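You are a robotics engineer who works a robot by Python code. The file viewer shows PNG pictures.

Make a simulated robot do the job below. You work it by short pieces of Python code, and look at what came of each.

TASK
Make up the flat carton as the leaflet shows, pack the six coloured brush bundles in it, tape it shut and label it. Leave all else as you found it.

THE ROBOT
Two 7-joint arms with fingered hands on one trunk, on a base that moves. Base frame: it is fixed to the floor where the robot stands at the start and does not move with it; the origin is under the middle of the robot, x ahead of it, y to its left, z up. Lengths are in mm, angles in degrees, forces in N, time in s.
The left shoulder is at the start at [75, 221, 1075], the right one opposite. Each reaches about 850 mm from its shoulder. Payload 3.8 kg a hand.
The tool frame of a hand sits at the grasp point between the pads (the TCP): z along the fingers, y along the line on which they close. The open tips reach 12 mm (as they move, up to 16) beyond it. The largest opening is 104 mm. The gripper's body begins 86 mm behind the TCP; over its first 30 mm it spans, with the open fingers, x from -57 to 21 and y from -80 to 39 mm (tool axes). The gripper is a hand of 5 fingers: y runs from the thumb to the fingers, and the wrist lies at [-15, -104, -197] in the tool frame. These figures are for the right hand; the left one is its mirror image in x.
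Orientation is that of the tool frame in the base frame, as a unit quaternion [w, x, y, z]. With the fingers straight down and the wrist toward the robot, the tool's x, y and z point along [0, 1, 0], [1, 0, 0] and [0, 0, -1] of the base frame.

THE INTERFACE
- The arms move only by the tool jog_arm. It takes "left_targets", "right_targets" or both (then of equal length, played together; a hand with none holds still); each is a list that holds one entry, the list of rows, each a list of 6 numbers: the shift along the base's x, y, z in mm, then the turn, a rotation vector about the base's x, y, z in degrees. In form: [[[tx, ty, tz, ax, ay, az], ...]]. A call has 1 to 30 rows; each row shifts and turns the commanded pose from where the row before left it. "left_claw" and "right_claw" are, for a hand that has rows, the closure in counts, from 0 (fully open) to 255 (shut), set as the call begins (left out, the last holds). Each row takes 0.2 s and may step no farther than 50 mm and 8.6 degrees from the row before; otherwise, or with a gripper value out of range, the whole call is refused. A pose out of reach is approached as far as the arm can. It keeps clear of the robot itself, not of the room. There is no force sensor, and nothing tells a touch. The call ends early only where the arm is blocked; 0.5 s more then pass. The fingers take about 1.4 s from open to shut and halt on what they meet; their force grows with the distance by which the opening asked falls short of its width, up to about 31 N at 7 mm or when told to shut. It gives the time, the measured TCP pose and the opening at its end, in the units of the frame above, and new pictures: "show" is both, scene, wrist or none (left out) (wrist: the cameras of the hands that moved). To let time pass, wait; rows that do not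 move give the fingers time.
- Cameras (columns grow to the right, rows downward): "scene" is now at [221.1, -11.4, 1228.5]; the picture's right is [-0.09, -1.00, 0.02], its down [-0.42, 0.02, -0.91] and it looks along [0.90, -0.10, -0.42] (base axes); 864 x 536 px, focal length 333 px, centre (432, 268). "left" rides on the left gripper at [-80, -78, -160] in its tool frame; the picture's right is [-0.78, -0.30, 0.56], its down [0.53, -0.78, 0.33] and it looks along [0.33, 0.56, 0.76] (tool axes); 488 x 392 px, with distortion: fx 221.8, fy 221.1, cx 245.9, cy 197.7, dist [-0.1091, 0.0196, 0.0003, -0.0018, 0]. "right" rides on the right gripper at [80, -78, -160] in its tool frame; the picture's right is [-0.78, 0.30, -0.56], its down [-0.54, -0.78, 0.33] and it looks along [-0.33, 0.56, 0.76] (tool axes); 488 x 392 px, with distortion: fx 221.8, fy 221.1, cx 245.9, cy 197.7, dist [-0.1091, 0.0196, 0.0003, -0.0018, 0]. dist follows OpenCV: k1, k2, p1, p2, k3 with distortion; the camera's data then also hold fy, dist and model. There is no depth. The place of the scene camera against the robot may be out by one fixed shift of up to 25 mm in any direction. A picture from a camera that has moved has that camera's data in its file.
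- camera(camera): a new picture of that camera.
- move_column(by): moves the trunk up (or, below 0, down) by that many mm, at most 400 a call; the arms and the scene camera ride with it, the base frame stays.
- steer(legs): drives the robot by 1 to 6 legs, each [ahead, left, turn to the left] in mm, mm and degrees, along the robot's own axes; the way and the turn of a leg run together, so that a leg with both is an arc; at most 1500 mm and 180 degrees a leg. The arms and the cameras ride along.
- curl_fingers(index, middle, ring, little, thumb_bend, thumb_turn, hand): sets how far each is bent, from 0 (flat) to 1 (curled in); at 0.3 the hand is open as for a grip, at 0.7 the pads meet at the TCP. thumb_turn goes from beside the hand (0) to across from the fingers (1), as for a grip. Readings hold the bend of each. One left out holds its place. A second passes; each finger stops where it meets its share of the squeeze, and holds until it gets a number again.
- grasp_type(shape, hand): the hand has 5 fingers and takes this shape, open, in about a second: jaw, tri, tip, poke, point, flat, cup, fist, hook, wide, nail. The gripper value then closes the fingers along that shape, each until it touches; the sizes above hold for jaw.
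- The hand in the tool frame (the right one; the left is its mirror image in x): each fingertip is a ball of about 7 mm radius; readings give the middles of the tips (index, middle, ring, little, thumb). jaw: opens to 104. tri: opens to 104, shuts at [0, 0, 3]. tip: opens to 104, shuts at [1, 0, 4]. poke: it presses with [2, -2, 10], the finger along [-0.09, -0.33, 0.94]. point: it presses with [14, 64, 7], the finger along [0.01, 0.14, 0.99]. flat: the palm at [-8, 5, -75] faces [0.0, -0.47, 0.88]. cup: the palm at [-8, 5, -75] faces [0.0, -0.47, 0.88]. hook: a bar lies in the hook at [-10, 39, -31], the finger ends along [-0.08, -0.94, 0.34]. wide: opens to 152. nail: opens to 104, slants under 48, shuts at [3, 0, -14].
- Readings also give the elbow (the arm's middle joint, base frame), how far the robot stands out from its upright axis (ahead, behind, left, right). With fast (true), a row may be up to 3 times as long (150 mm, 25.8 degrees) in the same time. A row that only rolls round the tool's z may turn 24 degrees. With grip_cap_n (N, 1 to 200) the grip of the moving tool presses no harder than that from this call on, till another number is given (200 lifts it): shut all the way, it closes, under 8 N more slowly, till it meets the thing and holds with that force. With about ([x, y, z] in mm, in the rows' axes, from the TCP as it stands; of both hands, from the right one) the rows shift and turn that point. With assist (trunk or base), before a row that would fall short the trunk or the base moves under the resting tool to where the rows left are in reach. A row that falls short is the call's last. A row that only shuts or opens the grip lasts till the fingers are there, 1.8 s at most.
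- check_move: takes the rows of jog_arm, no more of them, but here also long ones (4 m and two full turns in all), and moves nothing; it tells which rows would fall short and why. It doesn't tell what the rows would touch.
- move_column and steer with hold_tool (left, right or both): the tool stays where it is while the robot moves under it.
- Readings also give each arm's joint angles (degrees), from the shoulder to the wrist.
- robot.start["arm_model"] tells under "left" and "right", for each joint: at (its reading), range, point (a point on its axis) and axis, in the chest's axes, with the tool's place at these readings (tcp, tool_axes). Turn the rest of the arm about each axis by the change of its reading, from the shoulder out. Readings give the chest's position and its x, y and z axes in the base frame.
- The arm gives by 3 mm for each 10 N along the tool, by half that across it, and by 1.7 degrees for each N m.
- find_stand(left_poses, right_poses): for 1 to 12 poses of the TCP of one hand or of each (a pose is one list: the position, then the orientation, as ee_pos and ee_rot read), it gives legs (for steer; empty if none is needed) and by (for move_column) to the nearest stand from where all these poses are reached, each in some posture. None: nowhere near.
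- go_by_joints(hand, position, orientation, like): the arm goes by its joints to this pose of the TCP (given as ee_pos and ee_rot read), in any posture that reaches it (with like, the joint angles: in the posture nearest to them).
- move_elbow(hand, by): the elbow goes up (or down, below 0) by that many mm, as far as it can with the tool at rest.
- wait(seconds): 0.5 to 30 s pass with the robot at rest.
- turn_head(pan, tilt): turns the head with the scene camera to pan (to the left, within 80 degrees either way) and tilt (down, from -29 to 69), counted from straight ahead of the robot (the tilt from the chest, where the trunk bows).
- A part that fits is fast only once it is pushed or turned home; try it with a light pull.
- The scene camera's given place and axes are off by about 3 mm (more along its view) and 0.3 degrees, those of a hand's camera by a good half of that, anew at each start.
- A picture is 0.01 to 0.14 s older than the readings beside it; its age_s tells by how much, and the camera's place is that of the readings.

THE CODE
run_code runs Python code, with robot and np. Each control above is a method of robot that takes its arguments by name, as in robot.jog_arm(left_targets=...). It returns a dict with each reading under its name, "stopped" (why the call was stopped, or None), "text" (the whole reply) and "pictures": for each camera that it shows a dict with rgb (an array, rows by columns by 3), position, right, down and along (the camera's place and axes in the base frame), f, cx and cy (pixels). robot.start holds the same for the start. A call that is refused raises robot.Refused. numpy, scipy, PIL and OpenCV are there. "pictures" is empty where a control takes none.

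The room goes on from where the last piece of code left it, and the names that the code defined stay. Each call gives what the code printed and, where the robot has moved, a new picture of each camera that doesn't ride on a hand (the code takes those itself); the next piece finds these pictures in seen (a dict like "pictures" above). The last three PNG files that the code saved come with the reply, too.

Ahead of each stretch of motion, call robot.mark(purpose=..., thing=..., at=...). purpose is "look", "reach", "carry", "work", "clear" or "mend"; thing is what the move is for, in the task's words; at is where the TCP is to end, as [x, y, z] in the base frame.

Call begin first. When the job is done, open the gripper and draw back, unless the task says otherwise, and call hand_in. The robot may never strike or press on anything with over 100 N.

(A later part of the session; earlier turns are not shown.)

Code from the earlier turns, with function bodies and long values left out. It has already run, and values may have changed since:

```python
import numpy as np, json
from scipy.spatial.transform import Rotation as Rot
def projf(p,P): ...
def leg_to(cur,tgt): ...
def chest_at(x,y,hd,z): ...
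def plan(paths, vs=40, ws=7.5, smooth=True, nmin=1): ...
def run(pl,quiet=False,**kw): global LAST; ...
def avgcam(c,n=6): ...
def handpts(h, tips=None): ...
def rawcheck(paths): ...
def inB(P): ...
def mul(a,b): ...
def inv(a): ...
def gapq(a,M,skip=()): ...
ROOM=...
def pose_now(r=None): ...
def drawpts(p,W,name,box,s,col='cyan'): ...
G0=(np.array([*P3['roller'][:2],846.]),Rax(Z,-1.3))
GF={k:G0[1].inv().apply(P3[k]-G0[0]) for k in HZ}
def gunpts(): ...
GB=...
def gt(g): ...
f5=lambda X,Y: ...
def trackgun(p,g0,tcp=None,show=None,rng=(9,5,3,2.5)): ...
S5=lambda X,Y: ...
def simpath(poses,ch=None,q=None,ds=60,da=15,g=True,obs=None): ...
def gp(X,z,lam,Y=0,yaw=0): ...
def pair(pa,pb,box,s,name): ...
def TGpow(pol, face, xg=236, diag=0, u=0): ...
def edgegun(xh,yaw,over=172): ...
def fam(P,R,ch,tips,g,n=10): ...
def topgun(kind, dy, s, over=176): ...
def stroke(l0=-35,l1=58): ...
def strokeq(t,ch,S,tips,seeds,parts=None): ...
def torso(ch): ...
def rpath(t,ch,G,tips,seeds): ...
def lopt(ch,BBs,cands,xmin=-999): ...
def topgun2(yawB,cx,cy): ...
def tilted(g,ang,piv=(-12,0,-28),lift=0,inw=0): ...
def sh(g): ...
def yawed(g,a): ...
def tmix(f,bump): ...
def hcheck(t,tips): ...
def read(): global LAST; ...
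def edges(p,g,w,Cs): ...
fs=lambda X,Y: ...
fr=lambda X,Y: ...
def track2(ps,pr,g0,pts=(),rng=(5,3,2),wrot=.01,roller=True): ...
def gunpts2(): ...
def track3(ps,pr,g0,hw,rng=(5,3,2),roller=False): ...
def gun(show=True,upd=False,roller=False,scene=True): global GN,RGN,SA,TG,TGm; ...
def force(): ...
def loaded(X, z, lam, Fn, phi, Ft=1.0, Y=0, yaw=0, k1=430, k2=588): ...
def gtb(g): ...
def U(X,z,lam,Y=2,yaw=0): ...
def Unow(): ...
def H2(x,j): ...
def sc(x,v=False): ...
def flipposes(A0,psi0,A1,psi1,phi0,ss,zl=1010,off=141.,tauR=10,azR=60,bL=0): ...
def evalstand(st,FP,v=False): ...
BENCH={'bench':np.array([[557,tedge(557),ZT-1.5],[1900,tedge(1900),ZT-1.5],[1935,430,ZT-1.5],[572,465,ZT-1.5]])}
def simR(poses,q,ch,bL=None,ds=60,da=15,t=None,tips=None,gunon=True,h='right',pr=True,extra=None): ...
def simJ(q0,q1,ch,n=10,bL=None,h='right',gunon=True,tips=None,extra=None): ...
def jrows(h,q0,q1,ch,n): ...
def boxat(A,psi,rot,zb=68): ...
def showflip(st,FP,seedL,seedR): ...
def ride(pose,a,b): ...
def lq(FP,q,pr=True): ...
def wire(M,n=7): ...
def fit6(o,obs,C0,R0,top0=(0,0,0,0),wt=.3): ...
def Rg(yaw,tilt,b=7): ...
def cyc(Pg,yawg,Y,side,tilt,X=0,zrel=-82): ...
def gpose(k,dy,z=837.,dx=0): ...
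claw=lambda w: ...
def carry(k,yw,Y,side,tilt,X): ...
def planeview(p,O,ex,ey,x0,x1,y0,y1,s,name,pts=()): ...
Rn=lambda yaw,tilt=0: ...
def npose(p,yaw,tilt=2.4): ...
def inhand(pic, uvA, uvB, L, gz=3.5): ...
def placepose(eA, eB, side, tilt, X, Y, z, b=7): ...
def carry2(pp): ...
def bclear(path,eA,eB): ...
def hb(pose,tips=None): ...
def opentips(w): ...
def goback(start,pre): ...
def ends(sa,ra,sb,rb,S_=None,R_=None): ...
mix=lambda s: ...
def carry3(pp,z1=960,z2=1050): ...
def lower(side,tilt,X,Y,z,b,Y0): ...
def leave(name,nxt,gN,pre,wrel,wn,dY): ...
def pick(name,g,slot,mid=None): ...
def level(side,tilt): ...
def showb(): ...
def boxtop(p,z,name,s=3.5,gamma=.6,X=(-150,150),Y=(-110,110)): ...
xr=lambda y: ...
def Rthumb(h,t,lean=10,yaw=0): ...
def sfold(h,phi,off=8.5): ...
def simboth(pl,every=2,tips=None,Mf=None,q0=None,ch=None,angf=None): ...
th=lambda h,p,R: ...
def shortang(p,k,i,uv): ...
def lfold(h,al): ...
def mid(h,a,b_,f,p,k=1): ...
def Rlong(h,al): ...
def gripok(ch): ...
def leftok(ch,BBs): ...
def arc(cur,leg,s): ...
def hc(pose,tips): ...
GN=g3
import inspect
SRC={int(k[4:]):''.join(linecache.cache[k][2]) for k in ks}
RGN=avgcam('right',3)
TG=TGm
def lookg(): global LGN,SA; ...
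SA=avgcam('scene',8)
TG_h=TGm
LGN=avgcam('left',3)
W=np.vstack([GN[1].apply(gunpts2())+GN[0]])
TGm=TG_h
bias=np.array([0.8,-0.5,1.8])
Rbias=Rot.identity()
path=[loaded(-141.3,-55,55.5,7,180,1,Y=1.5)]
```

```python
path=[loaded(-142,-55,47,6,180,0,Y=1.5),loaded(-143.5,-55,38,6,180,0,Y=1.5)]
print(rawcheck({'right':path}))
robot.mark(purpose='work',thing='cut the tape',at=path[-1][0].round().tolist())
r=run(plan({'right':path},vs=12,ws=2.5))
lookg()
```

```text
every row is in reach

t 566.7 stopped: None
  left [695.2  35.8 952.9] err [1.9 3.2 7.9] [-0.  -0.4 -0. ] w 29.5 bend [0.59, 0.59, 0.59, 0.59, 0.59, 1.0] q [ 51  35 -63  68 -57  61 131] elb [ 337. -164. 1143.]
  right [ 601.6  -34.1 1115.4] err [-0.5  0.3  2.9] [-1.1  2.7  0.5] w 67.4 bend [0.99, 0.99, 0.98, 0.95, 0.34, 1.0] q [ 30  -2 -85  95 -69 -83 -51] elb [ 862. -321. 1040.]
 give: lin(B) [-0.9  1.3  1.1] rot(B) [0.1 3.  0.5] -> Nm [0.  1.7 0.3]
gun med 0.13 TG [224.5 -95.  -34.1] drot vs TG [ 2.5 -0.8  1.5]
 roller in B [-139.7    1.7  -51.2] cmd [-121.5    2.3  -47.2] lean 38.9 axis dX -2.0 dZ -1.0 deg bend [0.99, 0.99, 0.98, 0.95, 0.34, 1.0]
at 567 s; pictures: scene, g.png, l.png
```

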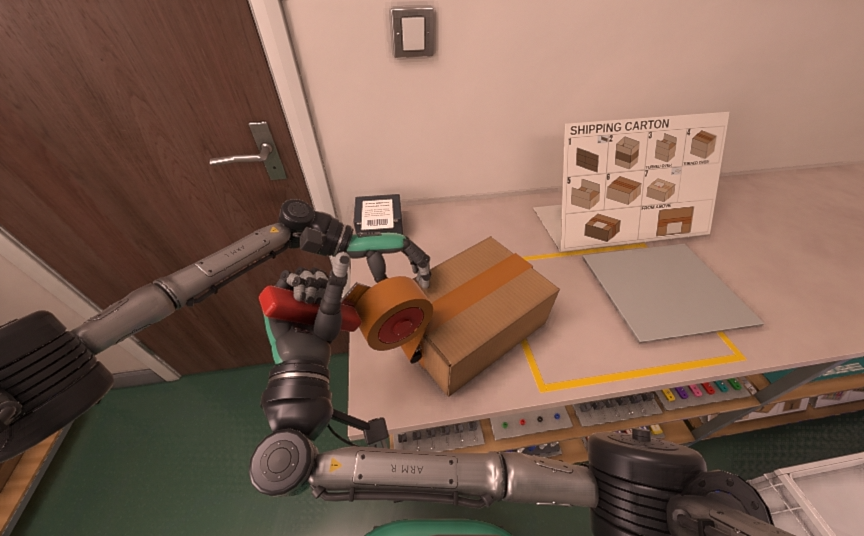

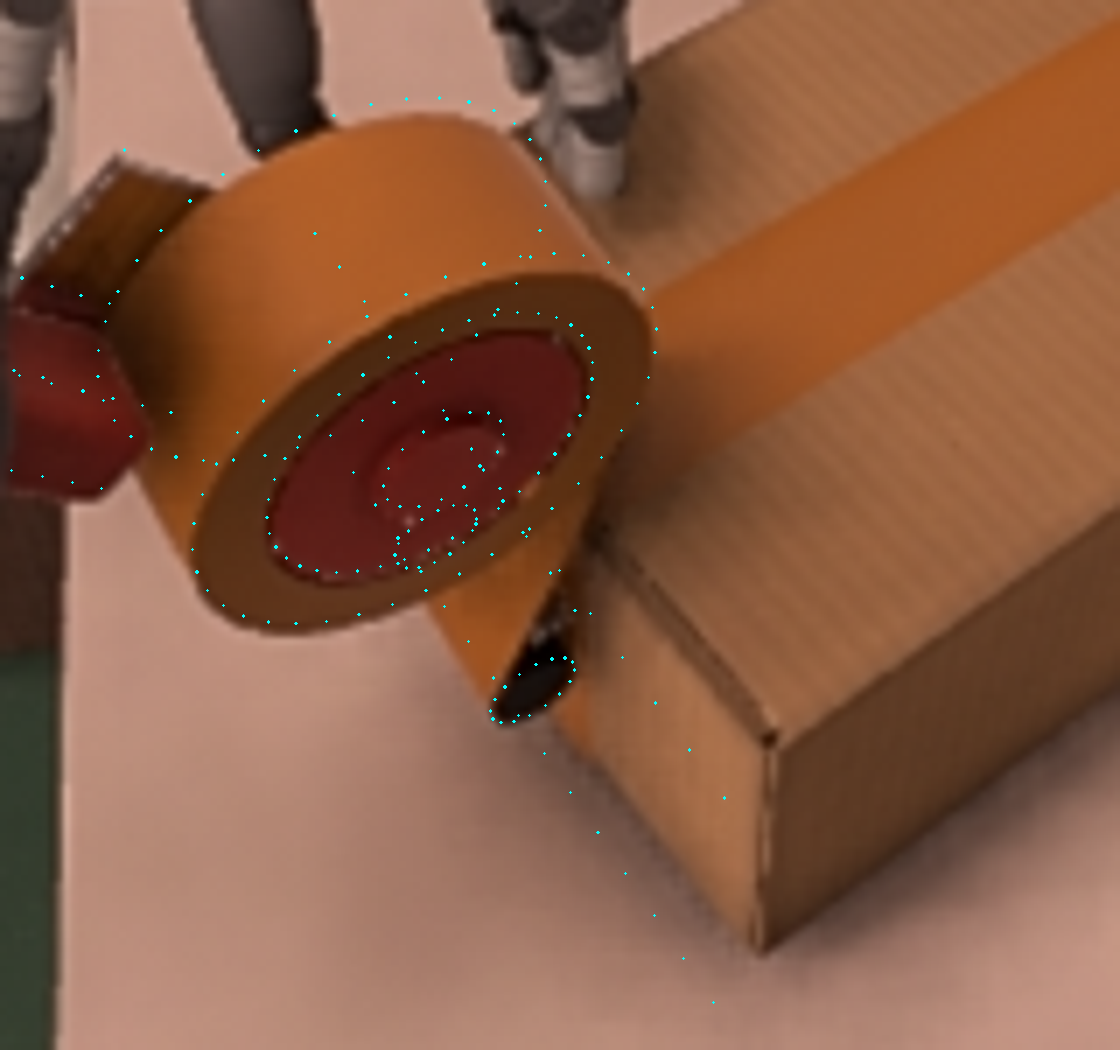

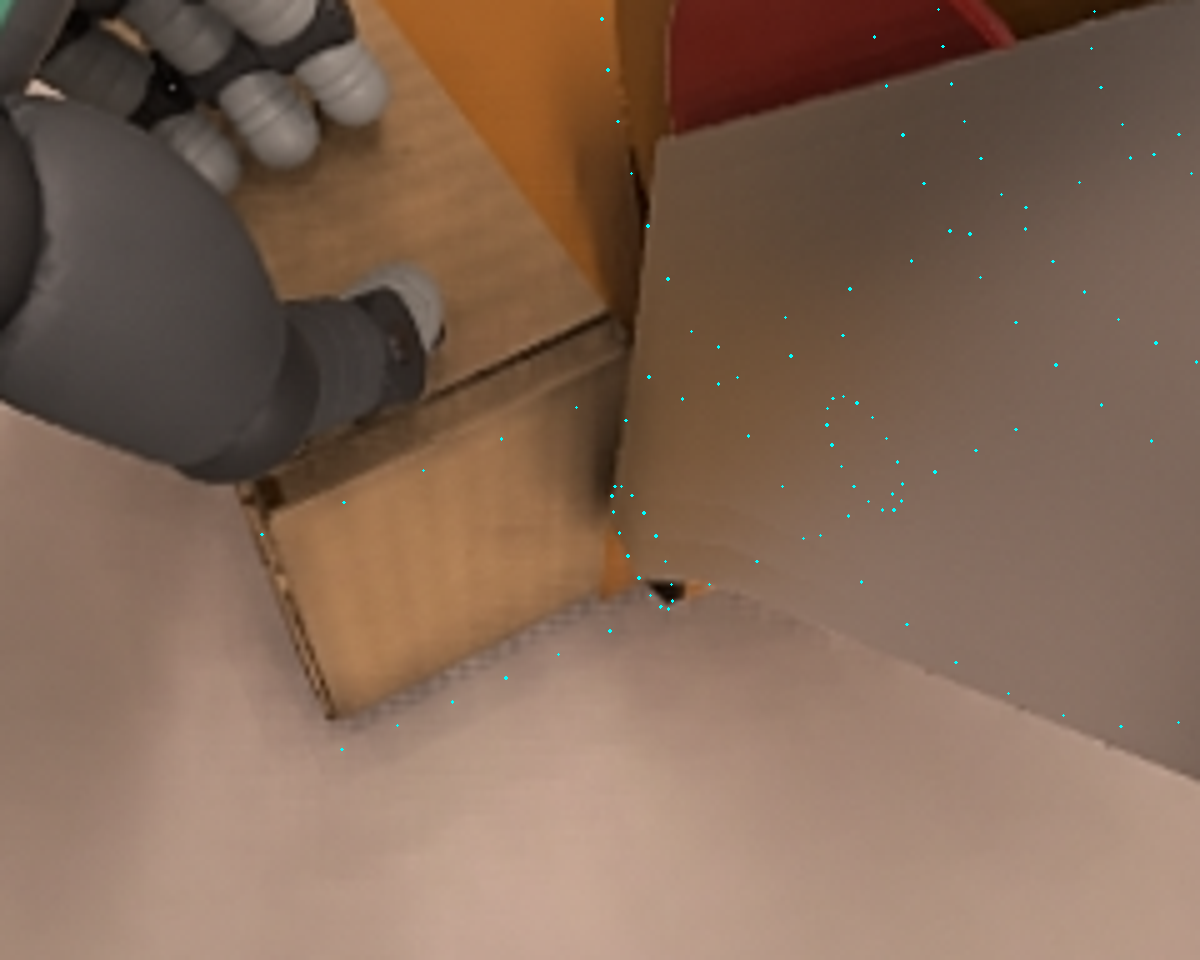

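```python
path=[U(-146,-56,39,1.5),U(-178,-54,36,-2)]
simpath([mul(p,inv(TG)) for p in path],ds=15)
robot.mark(purpose='clear',thing='tape gun',at=path[-1][0].round().tolist())
r=run(plan({'right':path},vs=[9,12],ws=2.5))
lookg()
```

```text
[-147.    2.  -58.] [ 29.  -4. -85.  93. -70. -84. -50.] 0.2 (-2, 'blade', 'w3') 296 37 (37, 'fore', 'waist')
[-157.    1.  -57.] [ 29.  -5. -85.  93. -70. -84. -50.] 0.1 (8, 'blade', 'w3') 301 40 (34, 'fore', 'waist')
[-168.   -0.  -56.] [ 29.  -6. -85.  93. -70. -85. -50.] 0.1 (18, 'blade', 'w3') 306 41 (31, 'fore', 'waist')
[-179.   -1.  -56.] [ 28.  -7. -85.  92. -70. -85. -50.] 0.1 (28, 'blade', 'w3') 311 37 (28, 'fore', 'waist')
t 568.6 stopped: None
  left [695.5  36.7 953.2] err [2.2 4.1 8.2] [-0.  -0.3 -0.1] w 26.1 bend [0.59, 0.59, 0.59, 0.59, 0.6, 1.0] q [ 52  35 -63  68 -57  61 132] elb [ 337. -164. 1143.]
  right [ 581.8  -47.7 1115.8] err [3.2 0.6 3. ] [ 0.3 -0.1 -0. ] w 67.4 bend [0.99, 1.0, 0.98, 0.96, 0.34, 1.0] q [ 32  -7 -88  93 -67 -88 -49] elb [ 842. -316. 1047.]
 give: lin(B) [2.6 0.1 1.2] rot(B) [ 0.3 -0.2 -0. ] -> Nm [ 0.1 -0.1 -0. ]
gun med 0.14 TG [222.7 -95.2 -31.8] drot vs TG [ 1.4 -0.7 -0.3]
 roller in B [-173.8   -2.1  -51.6] cmd [-178.5   -1.2  -55.8] lean 36.5 axis dX -1.6 dZ -0.5 deg bend [0.99, 1.0, 0.98, 0.96, 0.34, 1.0]
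at 569 s; pictures: scene, g.png, l.png
```

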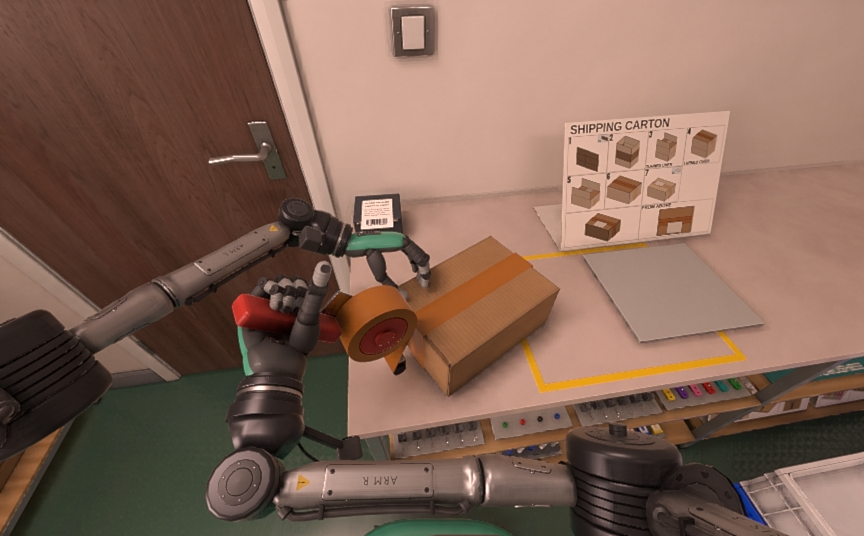

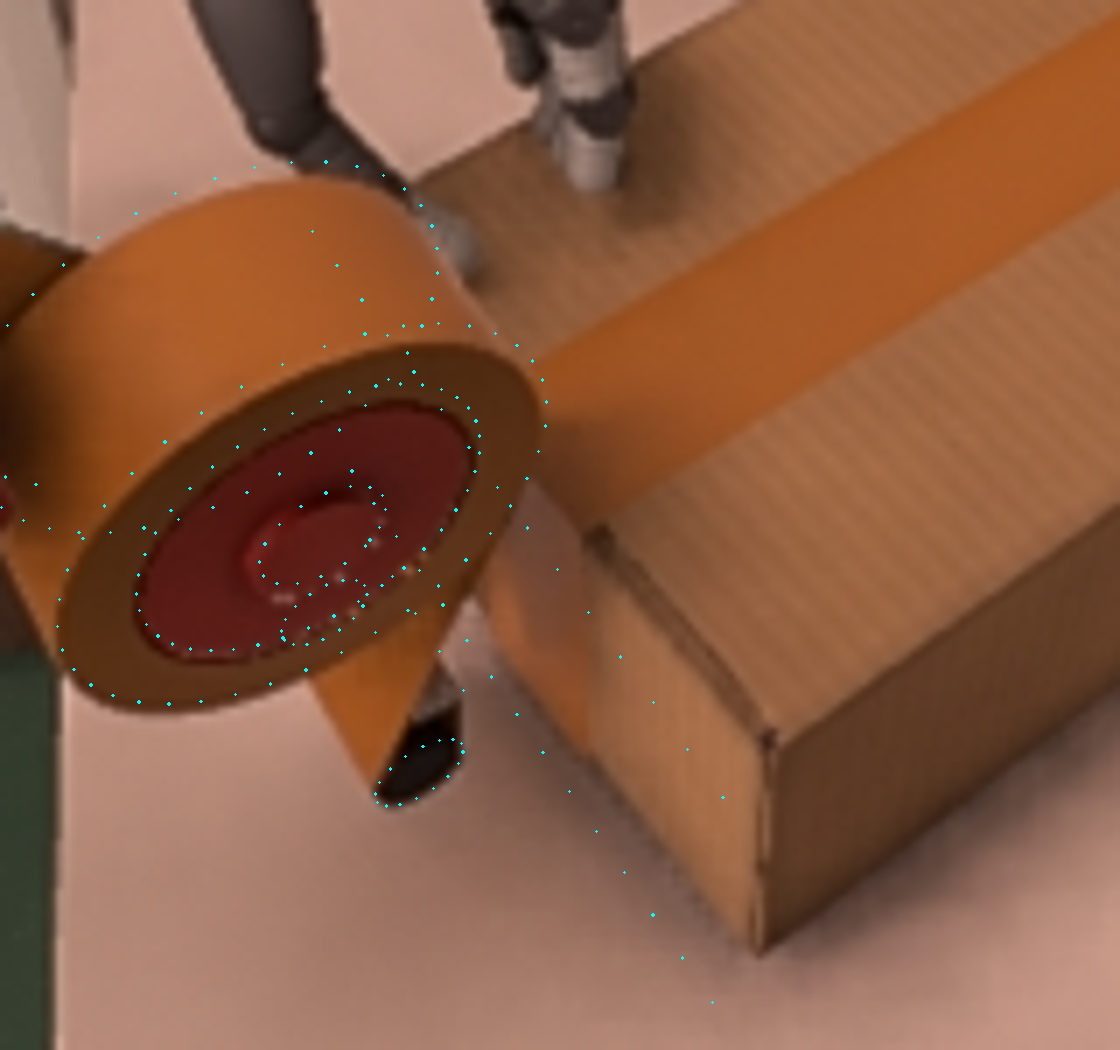

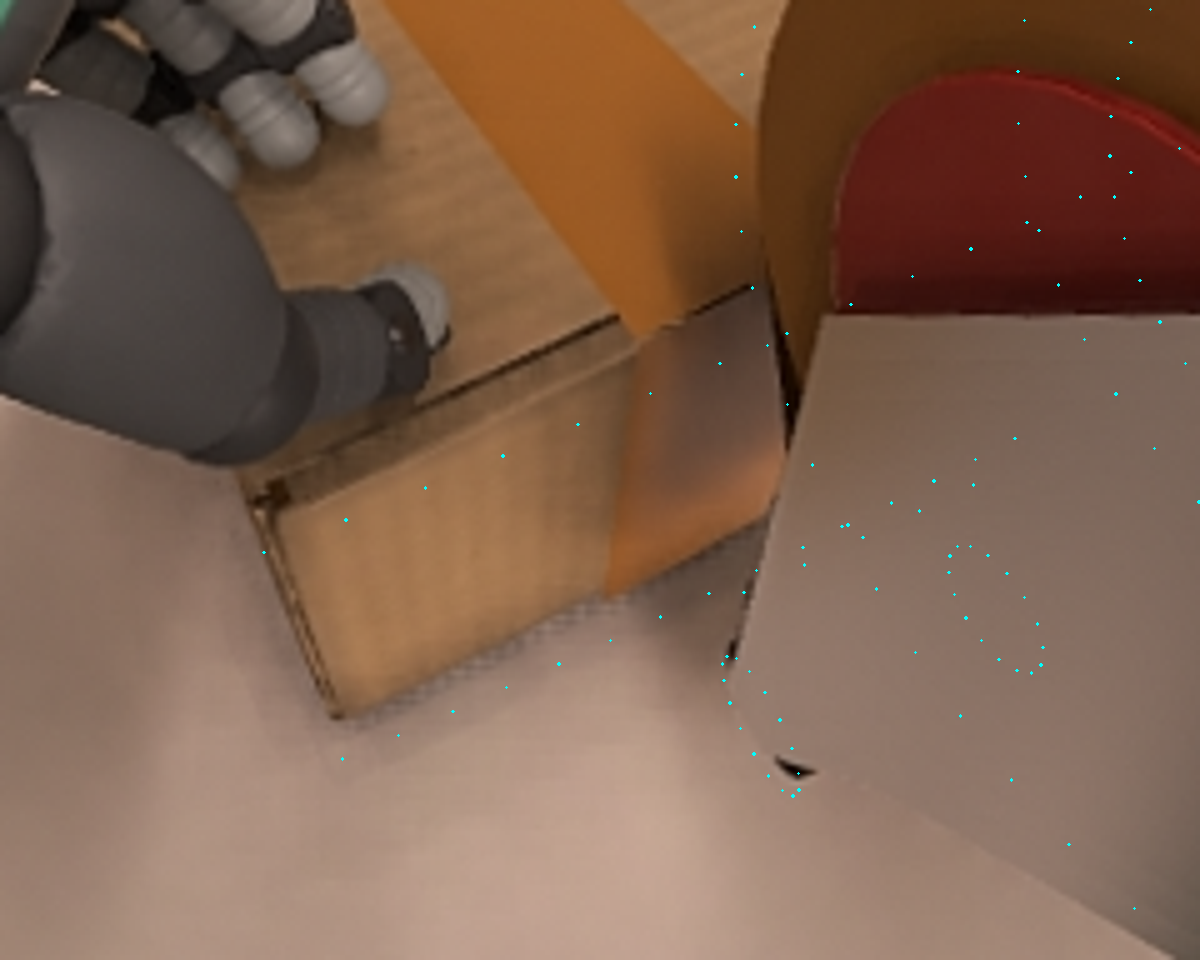

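```python
print(G0);print({k:np.round(v).tolist() if hasattr(v,'__len__') else v for k,v in ROOM.items()});print({k:np.round(v).tolist() for k,v in BENCH.items()})
print(GF);print(sorted(set(GB[2])));
for nm in dict.fromkeys(GB[2]):
    i=[k for k,x in enumerate(GB[2]) if x==nm];print(nm,GB[0][i].min(0),GB[0][i].max(0),GB[1][i].min(),GB[1][i].max())
print('TG',TG[0],np.degrees(TG[1].as_rotvec()),TG[1].as_matrix().round(2))
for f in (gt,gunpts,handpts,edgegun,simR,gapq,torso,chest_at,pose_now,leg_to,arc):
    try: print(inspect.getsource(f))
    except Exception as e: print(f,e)
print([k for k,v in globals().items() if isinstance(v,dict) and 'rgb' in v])
for n in range(213,217): print('-----',n); print(SRC[n][:1700])
```

```text
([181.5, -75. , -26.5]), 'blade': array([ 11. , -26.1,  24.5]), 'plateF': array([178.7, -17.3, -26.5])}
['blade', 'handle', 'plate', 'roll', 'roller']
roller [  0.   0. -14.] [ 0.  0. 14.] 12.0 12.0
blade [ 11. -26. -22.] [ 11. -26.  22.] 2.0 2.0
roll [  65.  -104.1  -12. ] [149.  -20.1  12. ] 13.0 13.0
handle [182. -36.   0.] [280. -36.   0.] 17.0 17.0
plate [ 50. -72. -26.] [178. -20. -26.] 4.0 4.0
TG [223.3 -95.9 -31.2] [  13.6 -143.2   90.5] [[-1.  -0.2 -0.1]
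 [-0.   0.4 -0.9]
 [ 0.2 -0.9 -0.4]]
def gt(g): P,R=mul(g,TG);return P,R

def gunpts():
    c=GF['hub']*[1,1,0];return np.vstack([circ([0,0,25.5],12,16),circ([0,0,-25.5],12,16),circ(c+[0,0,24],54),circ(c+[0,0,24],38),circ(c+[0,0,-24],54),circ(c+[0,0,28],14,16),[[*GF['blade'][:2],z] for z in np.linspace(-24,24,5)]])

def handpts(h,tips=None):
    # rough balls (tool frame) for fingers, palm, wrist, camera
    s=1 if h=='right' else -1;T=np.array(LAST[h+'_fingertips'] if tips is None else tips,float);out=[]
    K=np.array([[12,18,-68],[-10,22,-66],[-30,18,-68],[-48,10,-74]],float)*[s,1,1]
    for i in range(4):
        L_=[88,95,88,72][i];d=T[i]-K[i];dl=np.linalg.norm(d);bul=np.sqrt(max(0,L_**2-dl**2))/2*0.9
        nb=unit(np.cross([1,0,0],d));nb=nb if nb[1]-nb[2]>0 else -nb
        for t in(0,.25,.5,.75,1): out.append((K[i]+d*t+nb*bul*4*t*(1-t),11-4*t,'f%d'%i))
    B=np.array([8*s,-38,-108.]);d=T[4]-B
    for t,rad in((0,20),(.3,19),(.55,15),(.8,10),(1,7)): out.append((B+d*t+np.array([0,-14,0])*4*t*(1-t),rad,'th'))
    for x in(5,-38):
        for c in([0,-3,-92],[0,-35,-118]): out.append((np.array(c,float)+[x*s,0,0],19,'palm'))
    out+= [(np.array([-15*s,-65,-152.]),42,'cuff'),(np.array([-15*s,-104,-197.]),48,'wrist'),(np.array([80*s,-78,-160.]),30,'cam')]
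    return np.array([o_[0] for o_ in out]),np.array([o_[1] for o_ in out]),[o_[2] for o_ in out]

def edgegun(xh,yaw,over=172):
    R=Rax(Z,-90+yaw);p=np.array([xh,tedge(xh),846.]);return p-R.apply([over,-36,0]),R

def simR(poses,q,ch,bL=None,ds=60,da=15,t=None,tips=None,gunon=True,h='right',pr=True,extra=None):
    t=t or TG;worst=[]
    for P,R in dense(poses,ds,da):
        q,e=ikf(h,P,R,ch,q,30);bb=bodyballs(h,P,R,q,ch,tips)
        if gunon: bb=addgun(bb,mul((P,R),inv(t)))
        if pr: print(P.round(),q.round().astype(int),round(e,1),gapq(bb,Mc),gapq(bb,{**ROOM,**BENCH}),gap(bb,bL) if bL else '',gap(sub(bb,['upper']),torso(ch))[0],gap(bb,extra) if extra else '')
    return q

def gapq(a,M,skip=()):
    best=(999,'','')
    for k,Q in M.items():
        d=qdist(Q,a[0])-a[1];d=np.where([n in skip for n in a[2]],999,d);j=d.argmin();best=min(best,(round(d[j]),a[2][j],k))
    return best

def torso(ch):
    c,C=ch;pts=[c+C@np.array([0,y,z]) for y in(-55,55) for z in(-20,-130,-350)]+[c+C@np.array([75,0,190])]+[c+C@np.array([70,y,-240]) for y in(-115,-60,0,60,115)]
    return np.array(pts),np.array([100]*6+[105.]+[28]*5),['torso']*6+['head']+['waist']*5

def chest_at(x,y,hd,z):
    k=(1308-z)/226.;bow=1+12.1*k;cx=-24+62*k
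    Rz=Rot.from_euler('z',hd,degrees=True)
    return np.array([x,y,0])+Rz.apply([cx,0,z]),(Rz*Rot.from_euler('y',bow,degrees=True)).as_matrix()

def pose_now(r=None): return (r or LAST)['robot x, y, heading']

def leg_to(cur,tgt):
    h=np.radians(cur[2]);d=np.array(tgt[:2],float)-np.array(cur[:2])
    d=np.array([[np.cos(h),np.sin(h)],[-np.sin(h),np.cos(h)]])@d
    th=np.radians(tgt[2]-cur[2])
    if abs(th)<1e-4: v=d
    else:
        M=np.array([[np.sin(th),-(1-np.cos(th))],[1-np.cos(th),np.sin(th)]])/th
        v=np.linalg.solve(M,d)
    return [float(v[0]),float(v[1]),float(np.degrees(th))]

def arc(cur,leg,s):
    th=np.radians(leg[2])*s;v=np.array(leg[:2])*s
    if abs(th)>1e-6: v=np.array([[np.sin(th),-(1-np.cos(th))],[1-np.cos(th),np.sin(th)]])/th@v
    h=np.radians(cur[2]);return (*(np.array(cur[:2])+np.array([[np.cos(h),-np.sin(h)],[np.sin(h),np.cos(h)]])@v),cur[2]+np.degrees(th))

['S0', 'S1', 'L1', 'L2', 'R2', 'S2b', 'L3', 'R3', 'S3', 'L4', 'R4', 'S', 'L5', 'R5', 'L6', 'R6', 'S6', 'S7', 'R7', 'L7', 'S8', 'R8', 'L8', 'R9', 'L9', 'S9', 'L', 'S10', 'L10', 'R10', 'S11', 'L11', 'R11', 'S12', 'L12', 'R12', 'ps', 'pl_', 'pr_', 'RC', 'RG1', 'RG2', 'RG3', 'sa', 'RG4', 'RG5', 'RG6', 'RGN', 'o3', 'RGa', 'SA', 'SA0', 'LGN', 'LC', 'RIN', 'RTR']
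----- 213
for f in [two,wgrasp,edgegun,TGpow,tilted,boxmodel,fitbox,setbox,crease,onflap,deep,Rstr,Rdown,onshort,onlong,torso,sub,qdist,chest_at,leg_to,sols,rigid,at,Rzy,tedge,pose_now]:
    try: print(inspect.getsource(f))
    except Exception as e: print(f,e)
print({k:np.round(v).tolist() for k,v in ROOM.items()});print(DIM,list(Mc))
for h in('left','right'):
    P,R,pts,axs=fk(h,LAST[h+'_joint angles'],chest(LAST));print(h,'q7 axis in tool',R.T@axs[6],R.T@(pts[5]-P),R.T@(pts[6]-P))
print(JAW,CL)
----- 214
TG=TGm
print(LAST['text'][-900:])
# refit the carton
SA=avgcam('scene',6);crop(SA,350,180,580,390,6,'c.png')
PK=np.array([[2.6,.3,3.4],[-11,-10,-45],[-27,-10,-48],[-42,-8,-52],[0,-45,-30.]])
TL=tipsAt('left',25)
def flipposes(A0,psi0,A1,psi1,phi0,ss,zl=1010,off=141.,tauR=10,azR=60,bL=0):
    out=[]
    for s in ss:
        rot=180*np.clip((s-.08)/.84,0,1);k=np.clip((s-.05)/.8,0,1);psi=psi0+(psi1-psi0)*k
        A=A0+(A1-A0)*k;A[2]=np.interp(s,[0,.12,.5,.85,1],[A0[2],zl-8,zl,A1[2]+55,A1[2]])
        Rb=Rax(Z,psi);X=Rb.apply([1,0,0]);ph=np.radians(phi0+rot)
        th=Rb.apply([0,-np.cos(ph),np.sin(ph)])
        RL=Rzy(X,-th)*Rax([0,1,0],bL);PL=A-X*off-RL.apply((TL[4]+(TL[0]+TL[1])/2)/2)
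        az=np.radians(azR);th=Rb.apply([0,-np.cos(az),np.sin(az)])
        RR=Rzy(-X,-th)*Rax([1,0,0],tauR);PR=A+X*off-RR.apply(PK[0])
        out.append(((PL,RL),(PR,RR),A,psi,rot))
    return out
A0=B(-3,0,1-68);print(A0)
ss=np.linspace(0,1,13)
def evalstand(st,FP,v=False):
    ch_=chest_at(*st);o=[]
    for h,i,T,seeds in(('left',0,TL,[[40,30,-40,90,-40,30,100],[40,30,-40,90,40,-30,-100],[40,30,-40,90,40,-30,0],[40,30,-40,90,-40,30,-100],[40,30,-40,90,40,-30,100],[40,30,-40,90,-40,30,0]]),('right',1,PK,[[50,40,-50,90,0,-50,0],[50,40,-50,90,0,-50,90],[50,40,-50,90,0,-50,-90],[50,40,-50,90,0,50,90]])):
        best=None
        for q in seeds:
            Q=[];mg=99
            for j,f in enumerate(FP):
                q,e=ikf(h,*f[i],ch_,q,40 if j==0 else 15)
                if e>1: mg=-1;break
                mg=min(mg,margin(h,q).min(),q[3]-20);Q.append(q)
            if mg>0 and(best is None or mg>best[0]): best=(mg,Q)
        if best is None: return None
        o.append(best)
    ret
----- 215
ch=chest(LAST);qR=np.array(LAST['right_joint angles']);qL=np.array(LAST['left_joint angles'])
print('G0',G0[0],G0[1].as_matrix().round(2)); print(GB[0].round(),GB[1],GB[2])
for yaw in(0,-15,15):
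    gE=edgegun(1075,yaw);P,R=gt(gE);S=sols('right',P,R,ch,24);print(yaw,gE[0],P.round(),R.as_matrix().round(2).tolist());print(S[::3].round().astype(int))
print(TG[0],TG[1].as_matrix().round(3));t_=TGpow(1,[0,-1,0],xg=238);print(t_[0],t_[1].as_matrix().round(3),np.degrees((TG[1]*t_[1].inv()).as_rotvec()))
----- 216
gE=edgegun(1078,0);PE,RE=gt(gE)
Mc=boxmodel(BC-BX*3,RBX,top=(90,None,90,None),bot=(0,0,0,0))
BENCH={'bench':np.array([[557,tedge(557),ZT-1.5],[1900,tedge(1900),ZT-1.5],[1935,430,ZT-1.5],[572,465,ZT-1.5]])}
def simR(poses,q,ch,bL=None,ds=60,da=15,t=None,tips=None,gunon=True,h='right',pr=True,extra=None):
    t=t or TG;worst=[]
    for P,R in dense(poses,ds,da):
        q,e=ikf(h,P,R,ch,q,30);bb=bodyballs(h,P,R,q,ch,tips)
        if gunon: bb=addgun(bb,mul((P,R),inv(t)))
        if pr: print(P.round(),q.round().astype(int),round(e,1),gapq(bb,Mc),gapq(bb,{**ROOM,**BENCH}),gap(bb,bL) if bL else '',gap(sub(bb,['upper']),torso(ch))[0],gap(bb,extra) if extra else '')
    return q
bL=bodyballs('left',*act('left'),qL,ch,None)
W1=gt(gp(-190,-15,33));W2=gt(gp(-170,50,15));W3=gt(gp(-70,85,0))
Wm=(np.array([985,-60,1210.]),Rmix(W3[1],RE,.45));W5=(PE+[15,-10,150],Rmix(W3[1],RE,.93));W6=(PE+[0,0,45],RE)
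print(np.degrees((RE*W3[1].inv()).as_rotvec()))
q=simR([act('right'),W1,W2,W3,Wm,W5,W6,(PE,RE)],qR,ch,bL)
at 569 s; pictures: none, as the robot has not moved
```

```python
print(G0[0],G0[1].as_matrix().round(2));print({k:np.round(v).tolist() for k,v in ROOM.items()});print({k:np.round(v).tolist() for k,v in BENCH.items()})
print(GF)
for nm in ('S0','S1','S2b','S3','S6','S7','S8'):
    p=globals()[nm];print(nm,np.round(p['position']),np.round(p['along'],2),np.round(projf(p,G0[0][None]),0))
W=G0[1].apply(gunpts2())+G0[0]
for nm,fn in (('S1','a.png'),('S3','b.png')):
    p=globals()[nm];u=np.array(projf(p,W));c=(u.min(0)+u.max(0))/2
    box=tuple(int(v) for v in(max(0,c[0]-150),max(0,c[1]-75),max(0,c[0]-150)+260,max(0,c[1]-75)+170));drawpts(p,W,fn,box,5)
SA=avgcam('scene',4);drawpts(SA,W,'c.png',(330,150,640,330),4)
```

```text
[731.8 381.3 846. ] [[ 1.  0.  0.]
 [-0.  1.  0.]
 [ 0.  0.  1.]]
{'leaf': [[1090.0, 197.0, 821.0], [1509.0, 186.0, 821.0], [1510.0, 333.0, 1085.0], [1094.0, 344.0, 1085.0]], 'leafside': [[1090.0, 197.0, 821.0], [1094.0, 420.0, 821.0], [1094.0, 420.0, 900.0], [1090.0, 197.0, 900.0]], 'wall': [[400.0, 468.0, 700.0], [1600.0, 440.0, 700.0], [1600.0, 440.0, 1500.0], [400.0, 468.0, 1500.0]], 'tray': [[1133.0, -80.0, 855.0], [1420.0, -80.0, 855.0], [1420.0, 175.0, 855.0], [1133.0, 175.0, 855.0]], 'dispR': [[719.0, 313.0, 817.0], [719.0, 421.0, 817.0], [719.0, 421.0, 894.0], [719.0, 313.0, 894.0]], 'dispT': [[585.0, 285.0, 897.0], [719.0, 285.0, 897.0], [719.0, 421.0, 897.0], [585.0, 421.0, 897.0]]}
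{'bench': [[557.0, -148.0, 816.0], [1900.0, -183.0, 816.0], [1935.0, 430.0, 816.0], [572.0, 465.0, 816.0]]}
{'roller': array([ 0. ,  0. , 25.5]), 'hub': array([107. , -62.1,  28. ]), 'plate': array([181.5, -75. , -26.5]), 'blade': array([ 11. , -26.1,  24.5]), 'plateF': array([178.7, -17.3, -26.5])}
S0 [ 206.  -13. 1225.] [ 0.9 -0.1 -0.4] [[180. 339.]]
S1 [ 365. -477. 1485.] [ 0.8  0.5 -0.2] [[214. 442.]]
S2b [ 953. -379. 1425.] [ 0.   0.7 -0.7] [[345. 219.]]
S3 [ 864. -280. 1313.] [ 0.   0.6 -0.8] [[368. 180.]]
S6 [ 865. -280. 1311.] [ 0.   0.6 -0.8] [[367. 180.]]
S7 [ 865. -280. 1311.] [ 0.   0.6 -0.8] [[367. 180.]]
S8 [ 864. -279. 1311.] [ 0.   0.6 -0.8] [[367. 179.]]
at 569 s; pictures: a.png, b.png, c.png
```

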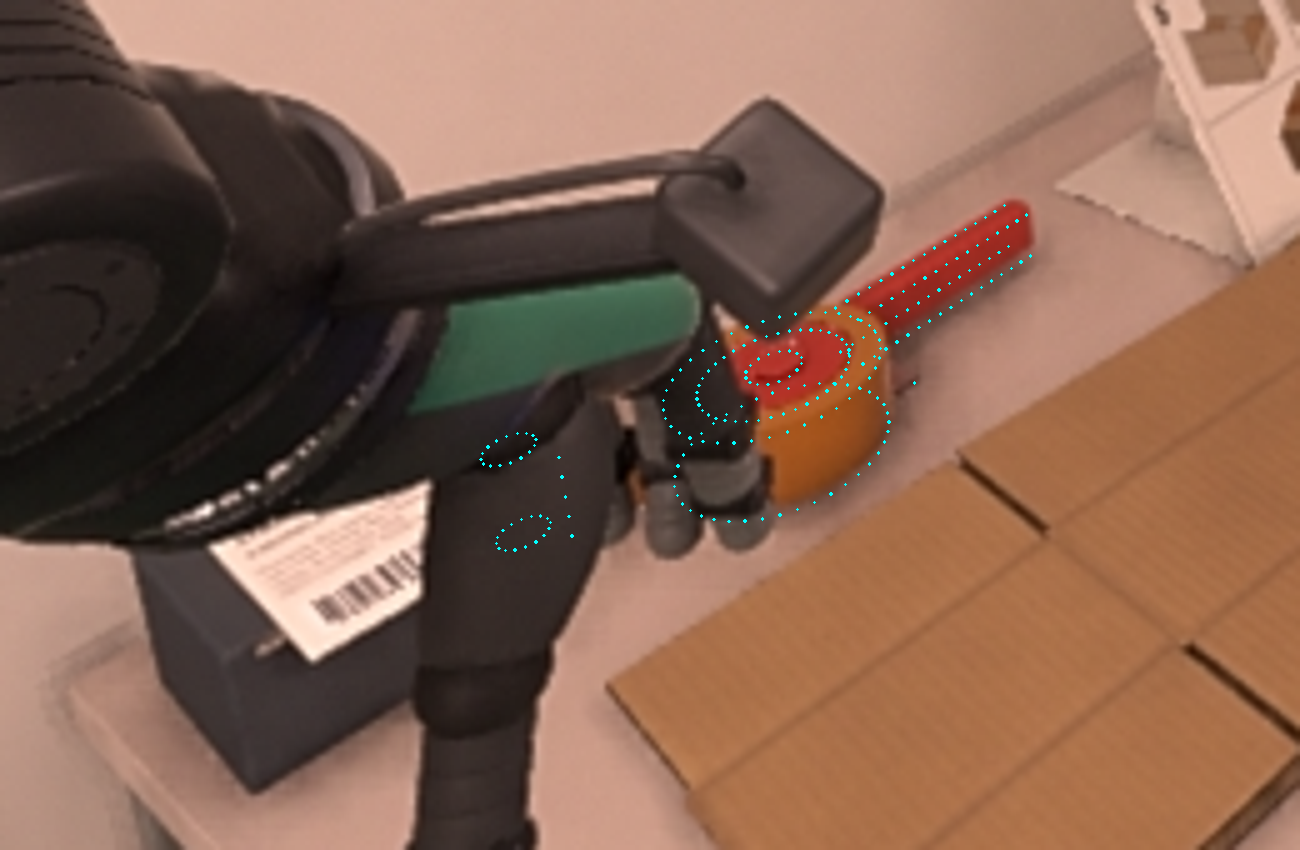

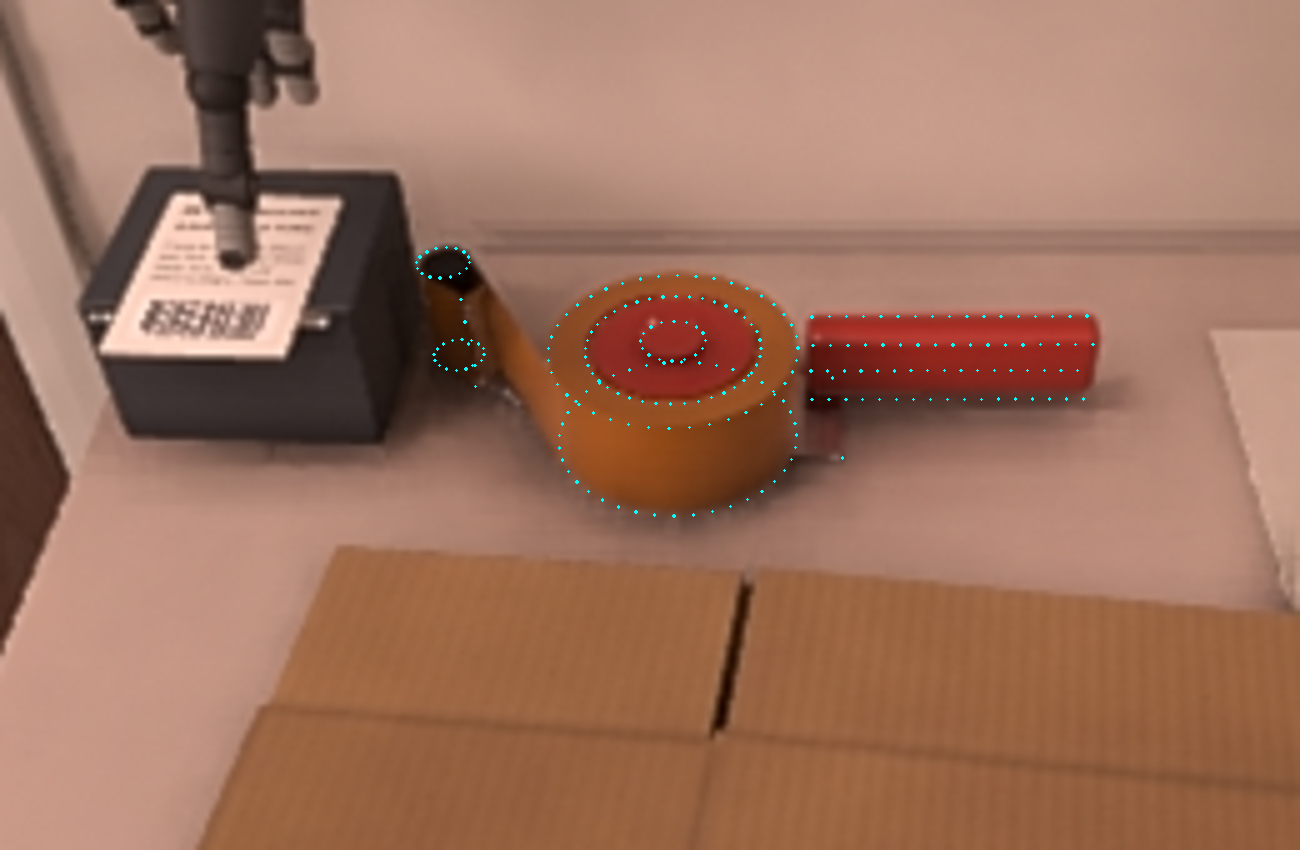

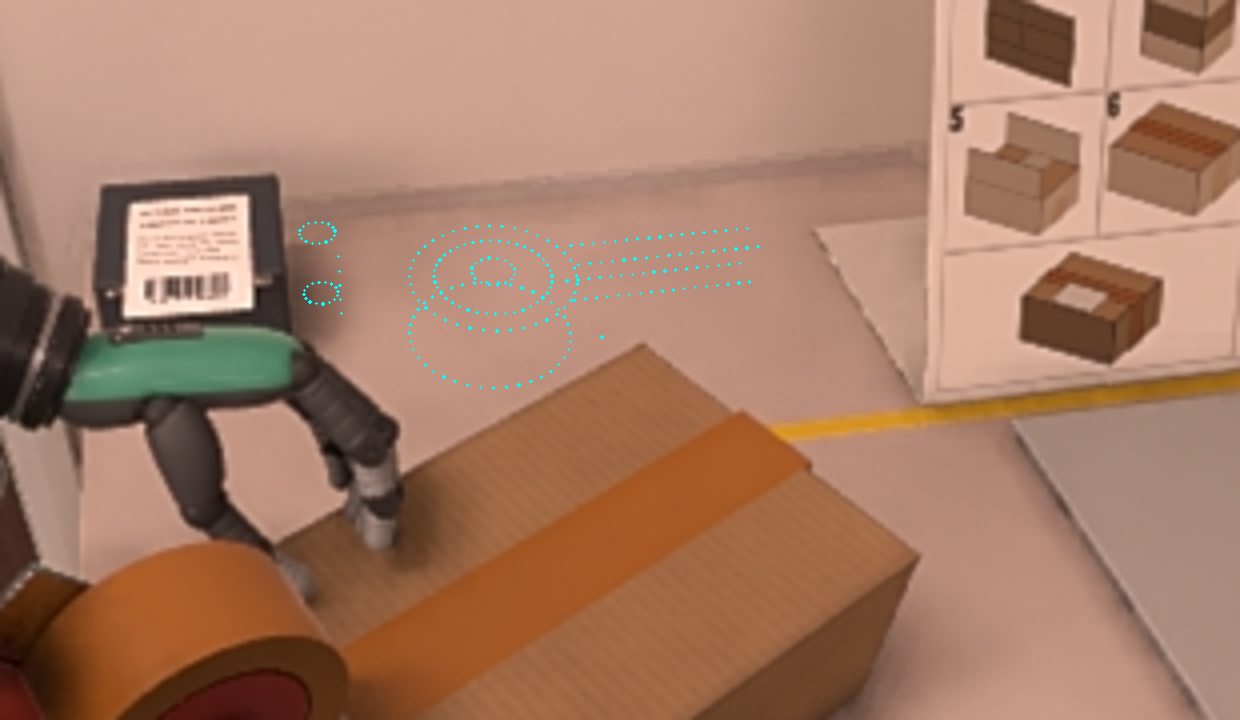

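```python
import re
L_=[]
for n,s in SRC.items():
    m=re.findall(r"purpose='(\w+)',thing='([^']*)'",s)
    if any('gun' in t for p,t in m): print(n,len(s),m);L_.append(n)
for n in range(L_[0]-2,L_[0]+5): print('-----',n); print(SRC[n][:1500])
```

```text
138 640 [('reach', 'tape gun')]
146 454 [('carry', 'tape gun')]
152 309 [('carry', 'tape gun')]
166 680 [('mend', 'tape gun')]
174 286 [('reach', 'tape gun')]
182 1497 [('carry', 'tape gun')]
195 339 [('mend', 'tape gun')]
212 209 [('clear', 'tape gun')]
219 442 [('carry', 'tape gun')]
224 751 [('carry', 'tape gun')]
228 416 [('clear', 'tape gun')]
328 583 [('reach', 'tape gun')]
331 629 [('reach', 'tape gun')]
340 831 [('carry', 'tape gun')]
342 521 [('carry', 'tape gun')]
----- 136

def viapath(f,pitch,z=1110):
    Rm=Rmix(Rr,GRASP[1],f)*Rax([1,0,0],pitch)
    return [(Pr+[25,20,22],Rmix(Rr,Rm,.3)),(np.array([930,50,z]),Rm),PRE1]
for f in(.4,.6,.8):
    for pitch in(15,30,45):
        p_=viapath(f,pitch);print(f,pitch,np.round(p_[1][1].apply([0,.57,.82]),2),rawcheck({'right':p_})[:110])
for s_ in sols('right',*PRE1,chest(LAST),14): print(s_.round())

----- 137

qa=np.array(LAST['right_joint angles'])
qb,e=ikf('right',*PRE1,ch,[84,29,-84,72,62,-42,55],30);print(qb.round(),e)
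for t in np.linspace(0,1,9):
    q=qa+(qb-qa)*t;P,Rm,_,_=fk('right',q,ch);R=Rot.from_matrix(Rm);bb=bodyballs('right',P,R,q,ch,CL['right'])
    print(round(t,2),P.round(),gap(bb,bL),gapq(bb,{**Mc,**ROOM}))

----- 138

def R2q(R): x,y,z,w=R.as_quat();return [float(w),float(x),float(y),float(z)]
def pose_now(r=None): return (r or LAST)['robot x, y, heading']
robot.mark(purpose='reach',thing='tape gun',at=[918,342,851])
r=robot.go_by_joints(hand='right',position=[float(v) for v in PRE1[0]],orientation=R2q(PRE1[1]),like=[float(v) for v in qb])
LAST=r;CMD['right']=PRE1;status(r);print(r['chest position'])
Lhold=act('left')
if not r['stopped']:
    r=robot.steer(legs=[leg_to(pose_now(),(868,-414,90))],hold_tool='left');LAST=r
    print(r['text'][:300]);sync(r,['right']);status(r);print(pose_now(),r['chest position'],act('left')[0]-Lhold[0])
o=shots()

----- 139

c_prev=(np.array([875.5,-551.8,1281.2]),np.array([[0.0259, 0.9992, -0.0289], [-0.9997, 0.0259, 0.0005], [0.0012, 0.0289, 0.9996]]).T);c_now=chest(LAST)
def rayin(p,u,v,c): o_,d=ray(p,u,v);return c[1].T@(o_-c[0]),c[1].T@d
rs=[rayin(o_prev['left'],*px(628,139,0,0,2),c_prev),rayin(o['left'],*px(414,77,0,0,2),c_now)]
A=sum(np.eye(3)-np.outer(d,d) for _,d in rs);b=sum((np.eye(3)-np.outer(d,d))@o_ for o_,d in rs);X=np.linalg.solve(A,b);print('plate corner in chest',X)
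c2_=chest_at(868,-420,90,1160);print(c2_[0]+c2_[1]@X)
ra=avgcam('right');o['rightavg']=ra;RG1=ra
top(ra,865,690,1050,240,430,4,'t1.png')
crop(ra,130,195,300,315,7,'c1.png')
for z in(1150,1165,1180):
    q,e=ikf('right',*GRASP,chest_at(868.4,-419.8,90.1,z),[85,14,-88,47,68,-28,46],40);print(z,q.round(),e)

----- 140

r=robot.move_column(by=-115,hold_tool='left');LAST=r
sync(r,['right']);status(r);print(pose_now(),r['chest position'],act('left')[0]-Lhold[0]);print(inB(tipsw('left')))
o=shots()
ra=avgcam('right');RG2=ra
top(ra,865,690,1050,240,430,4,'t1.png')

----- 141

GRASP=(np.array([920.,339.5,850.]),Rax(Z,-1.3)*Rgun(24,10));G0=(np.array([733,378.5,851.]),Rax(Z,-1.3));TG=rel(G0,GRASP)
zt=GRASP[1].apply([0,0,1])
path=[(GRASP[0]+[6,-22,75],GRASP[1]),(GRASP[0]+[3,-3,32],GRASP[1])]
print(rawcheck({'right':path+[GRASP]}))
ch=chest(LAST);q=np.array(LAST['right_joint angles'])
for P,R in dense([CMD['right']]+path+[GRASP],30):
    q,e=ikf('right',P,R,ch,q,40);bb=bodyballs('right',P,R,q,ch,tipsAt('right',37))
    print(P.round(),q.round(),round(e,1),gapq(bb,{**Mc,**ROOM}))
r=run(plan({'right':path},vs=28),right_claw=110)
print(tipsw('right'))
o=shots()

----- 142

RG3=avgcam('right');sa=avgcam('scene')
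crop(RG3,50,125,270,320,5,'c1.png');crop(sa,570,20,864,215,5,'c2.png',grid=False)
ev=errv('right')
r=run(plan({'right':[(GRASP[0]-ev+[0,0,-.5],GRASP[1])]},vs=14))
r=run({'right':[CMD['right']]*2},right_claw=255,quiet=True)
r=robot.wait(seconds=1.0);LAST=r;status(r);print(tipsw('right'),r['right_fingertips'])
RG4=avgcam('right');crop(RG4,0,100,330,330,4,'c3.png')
at 569 s; pictures: none, as the robot has not moved
```

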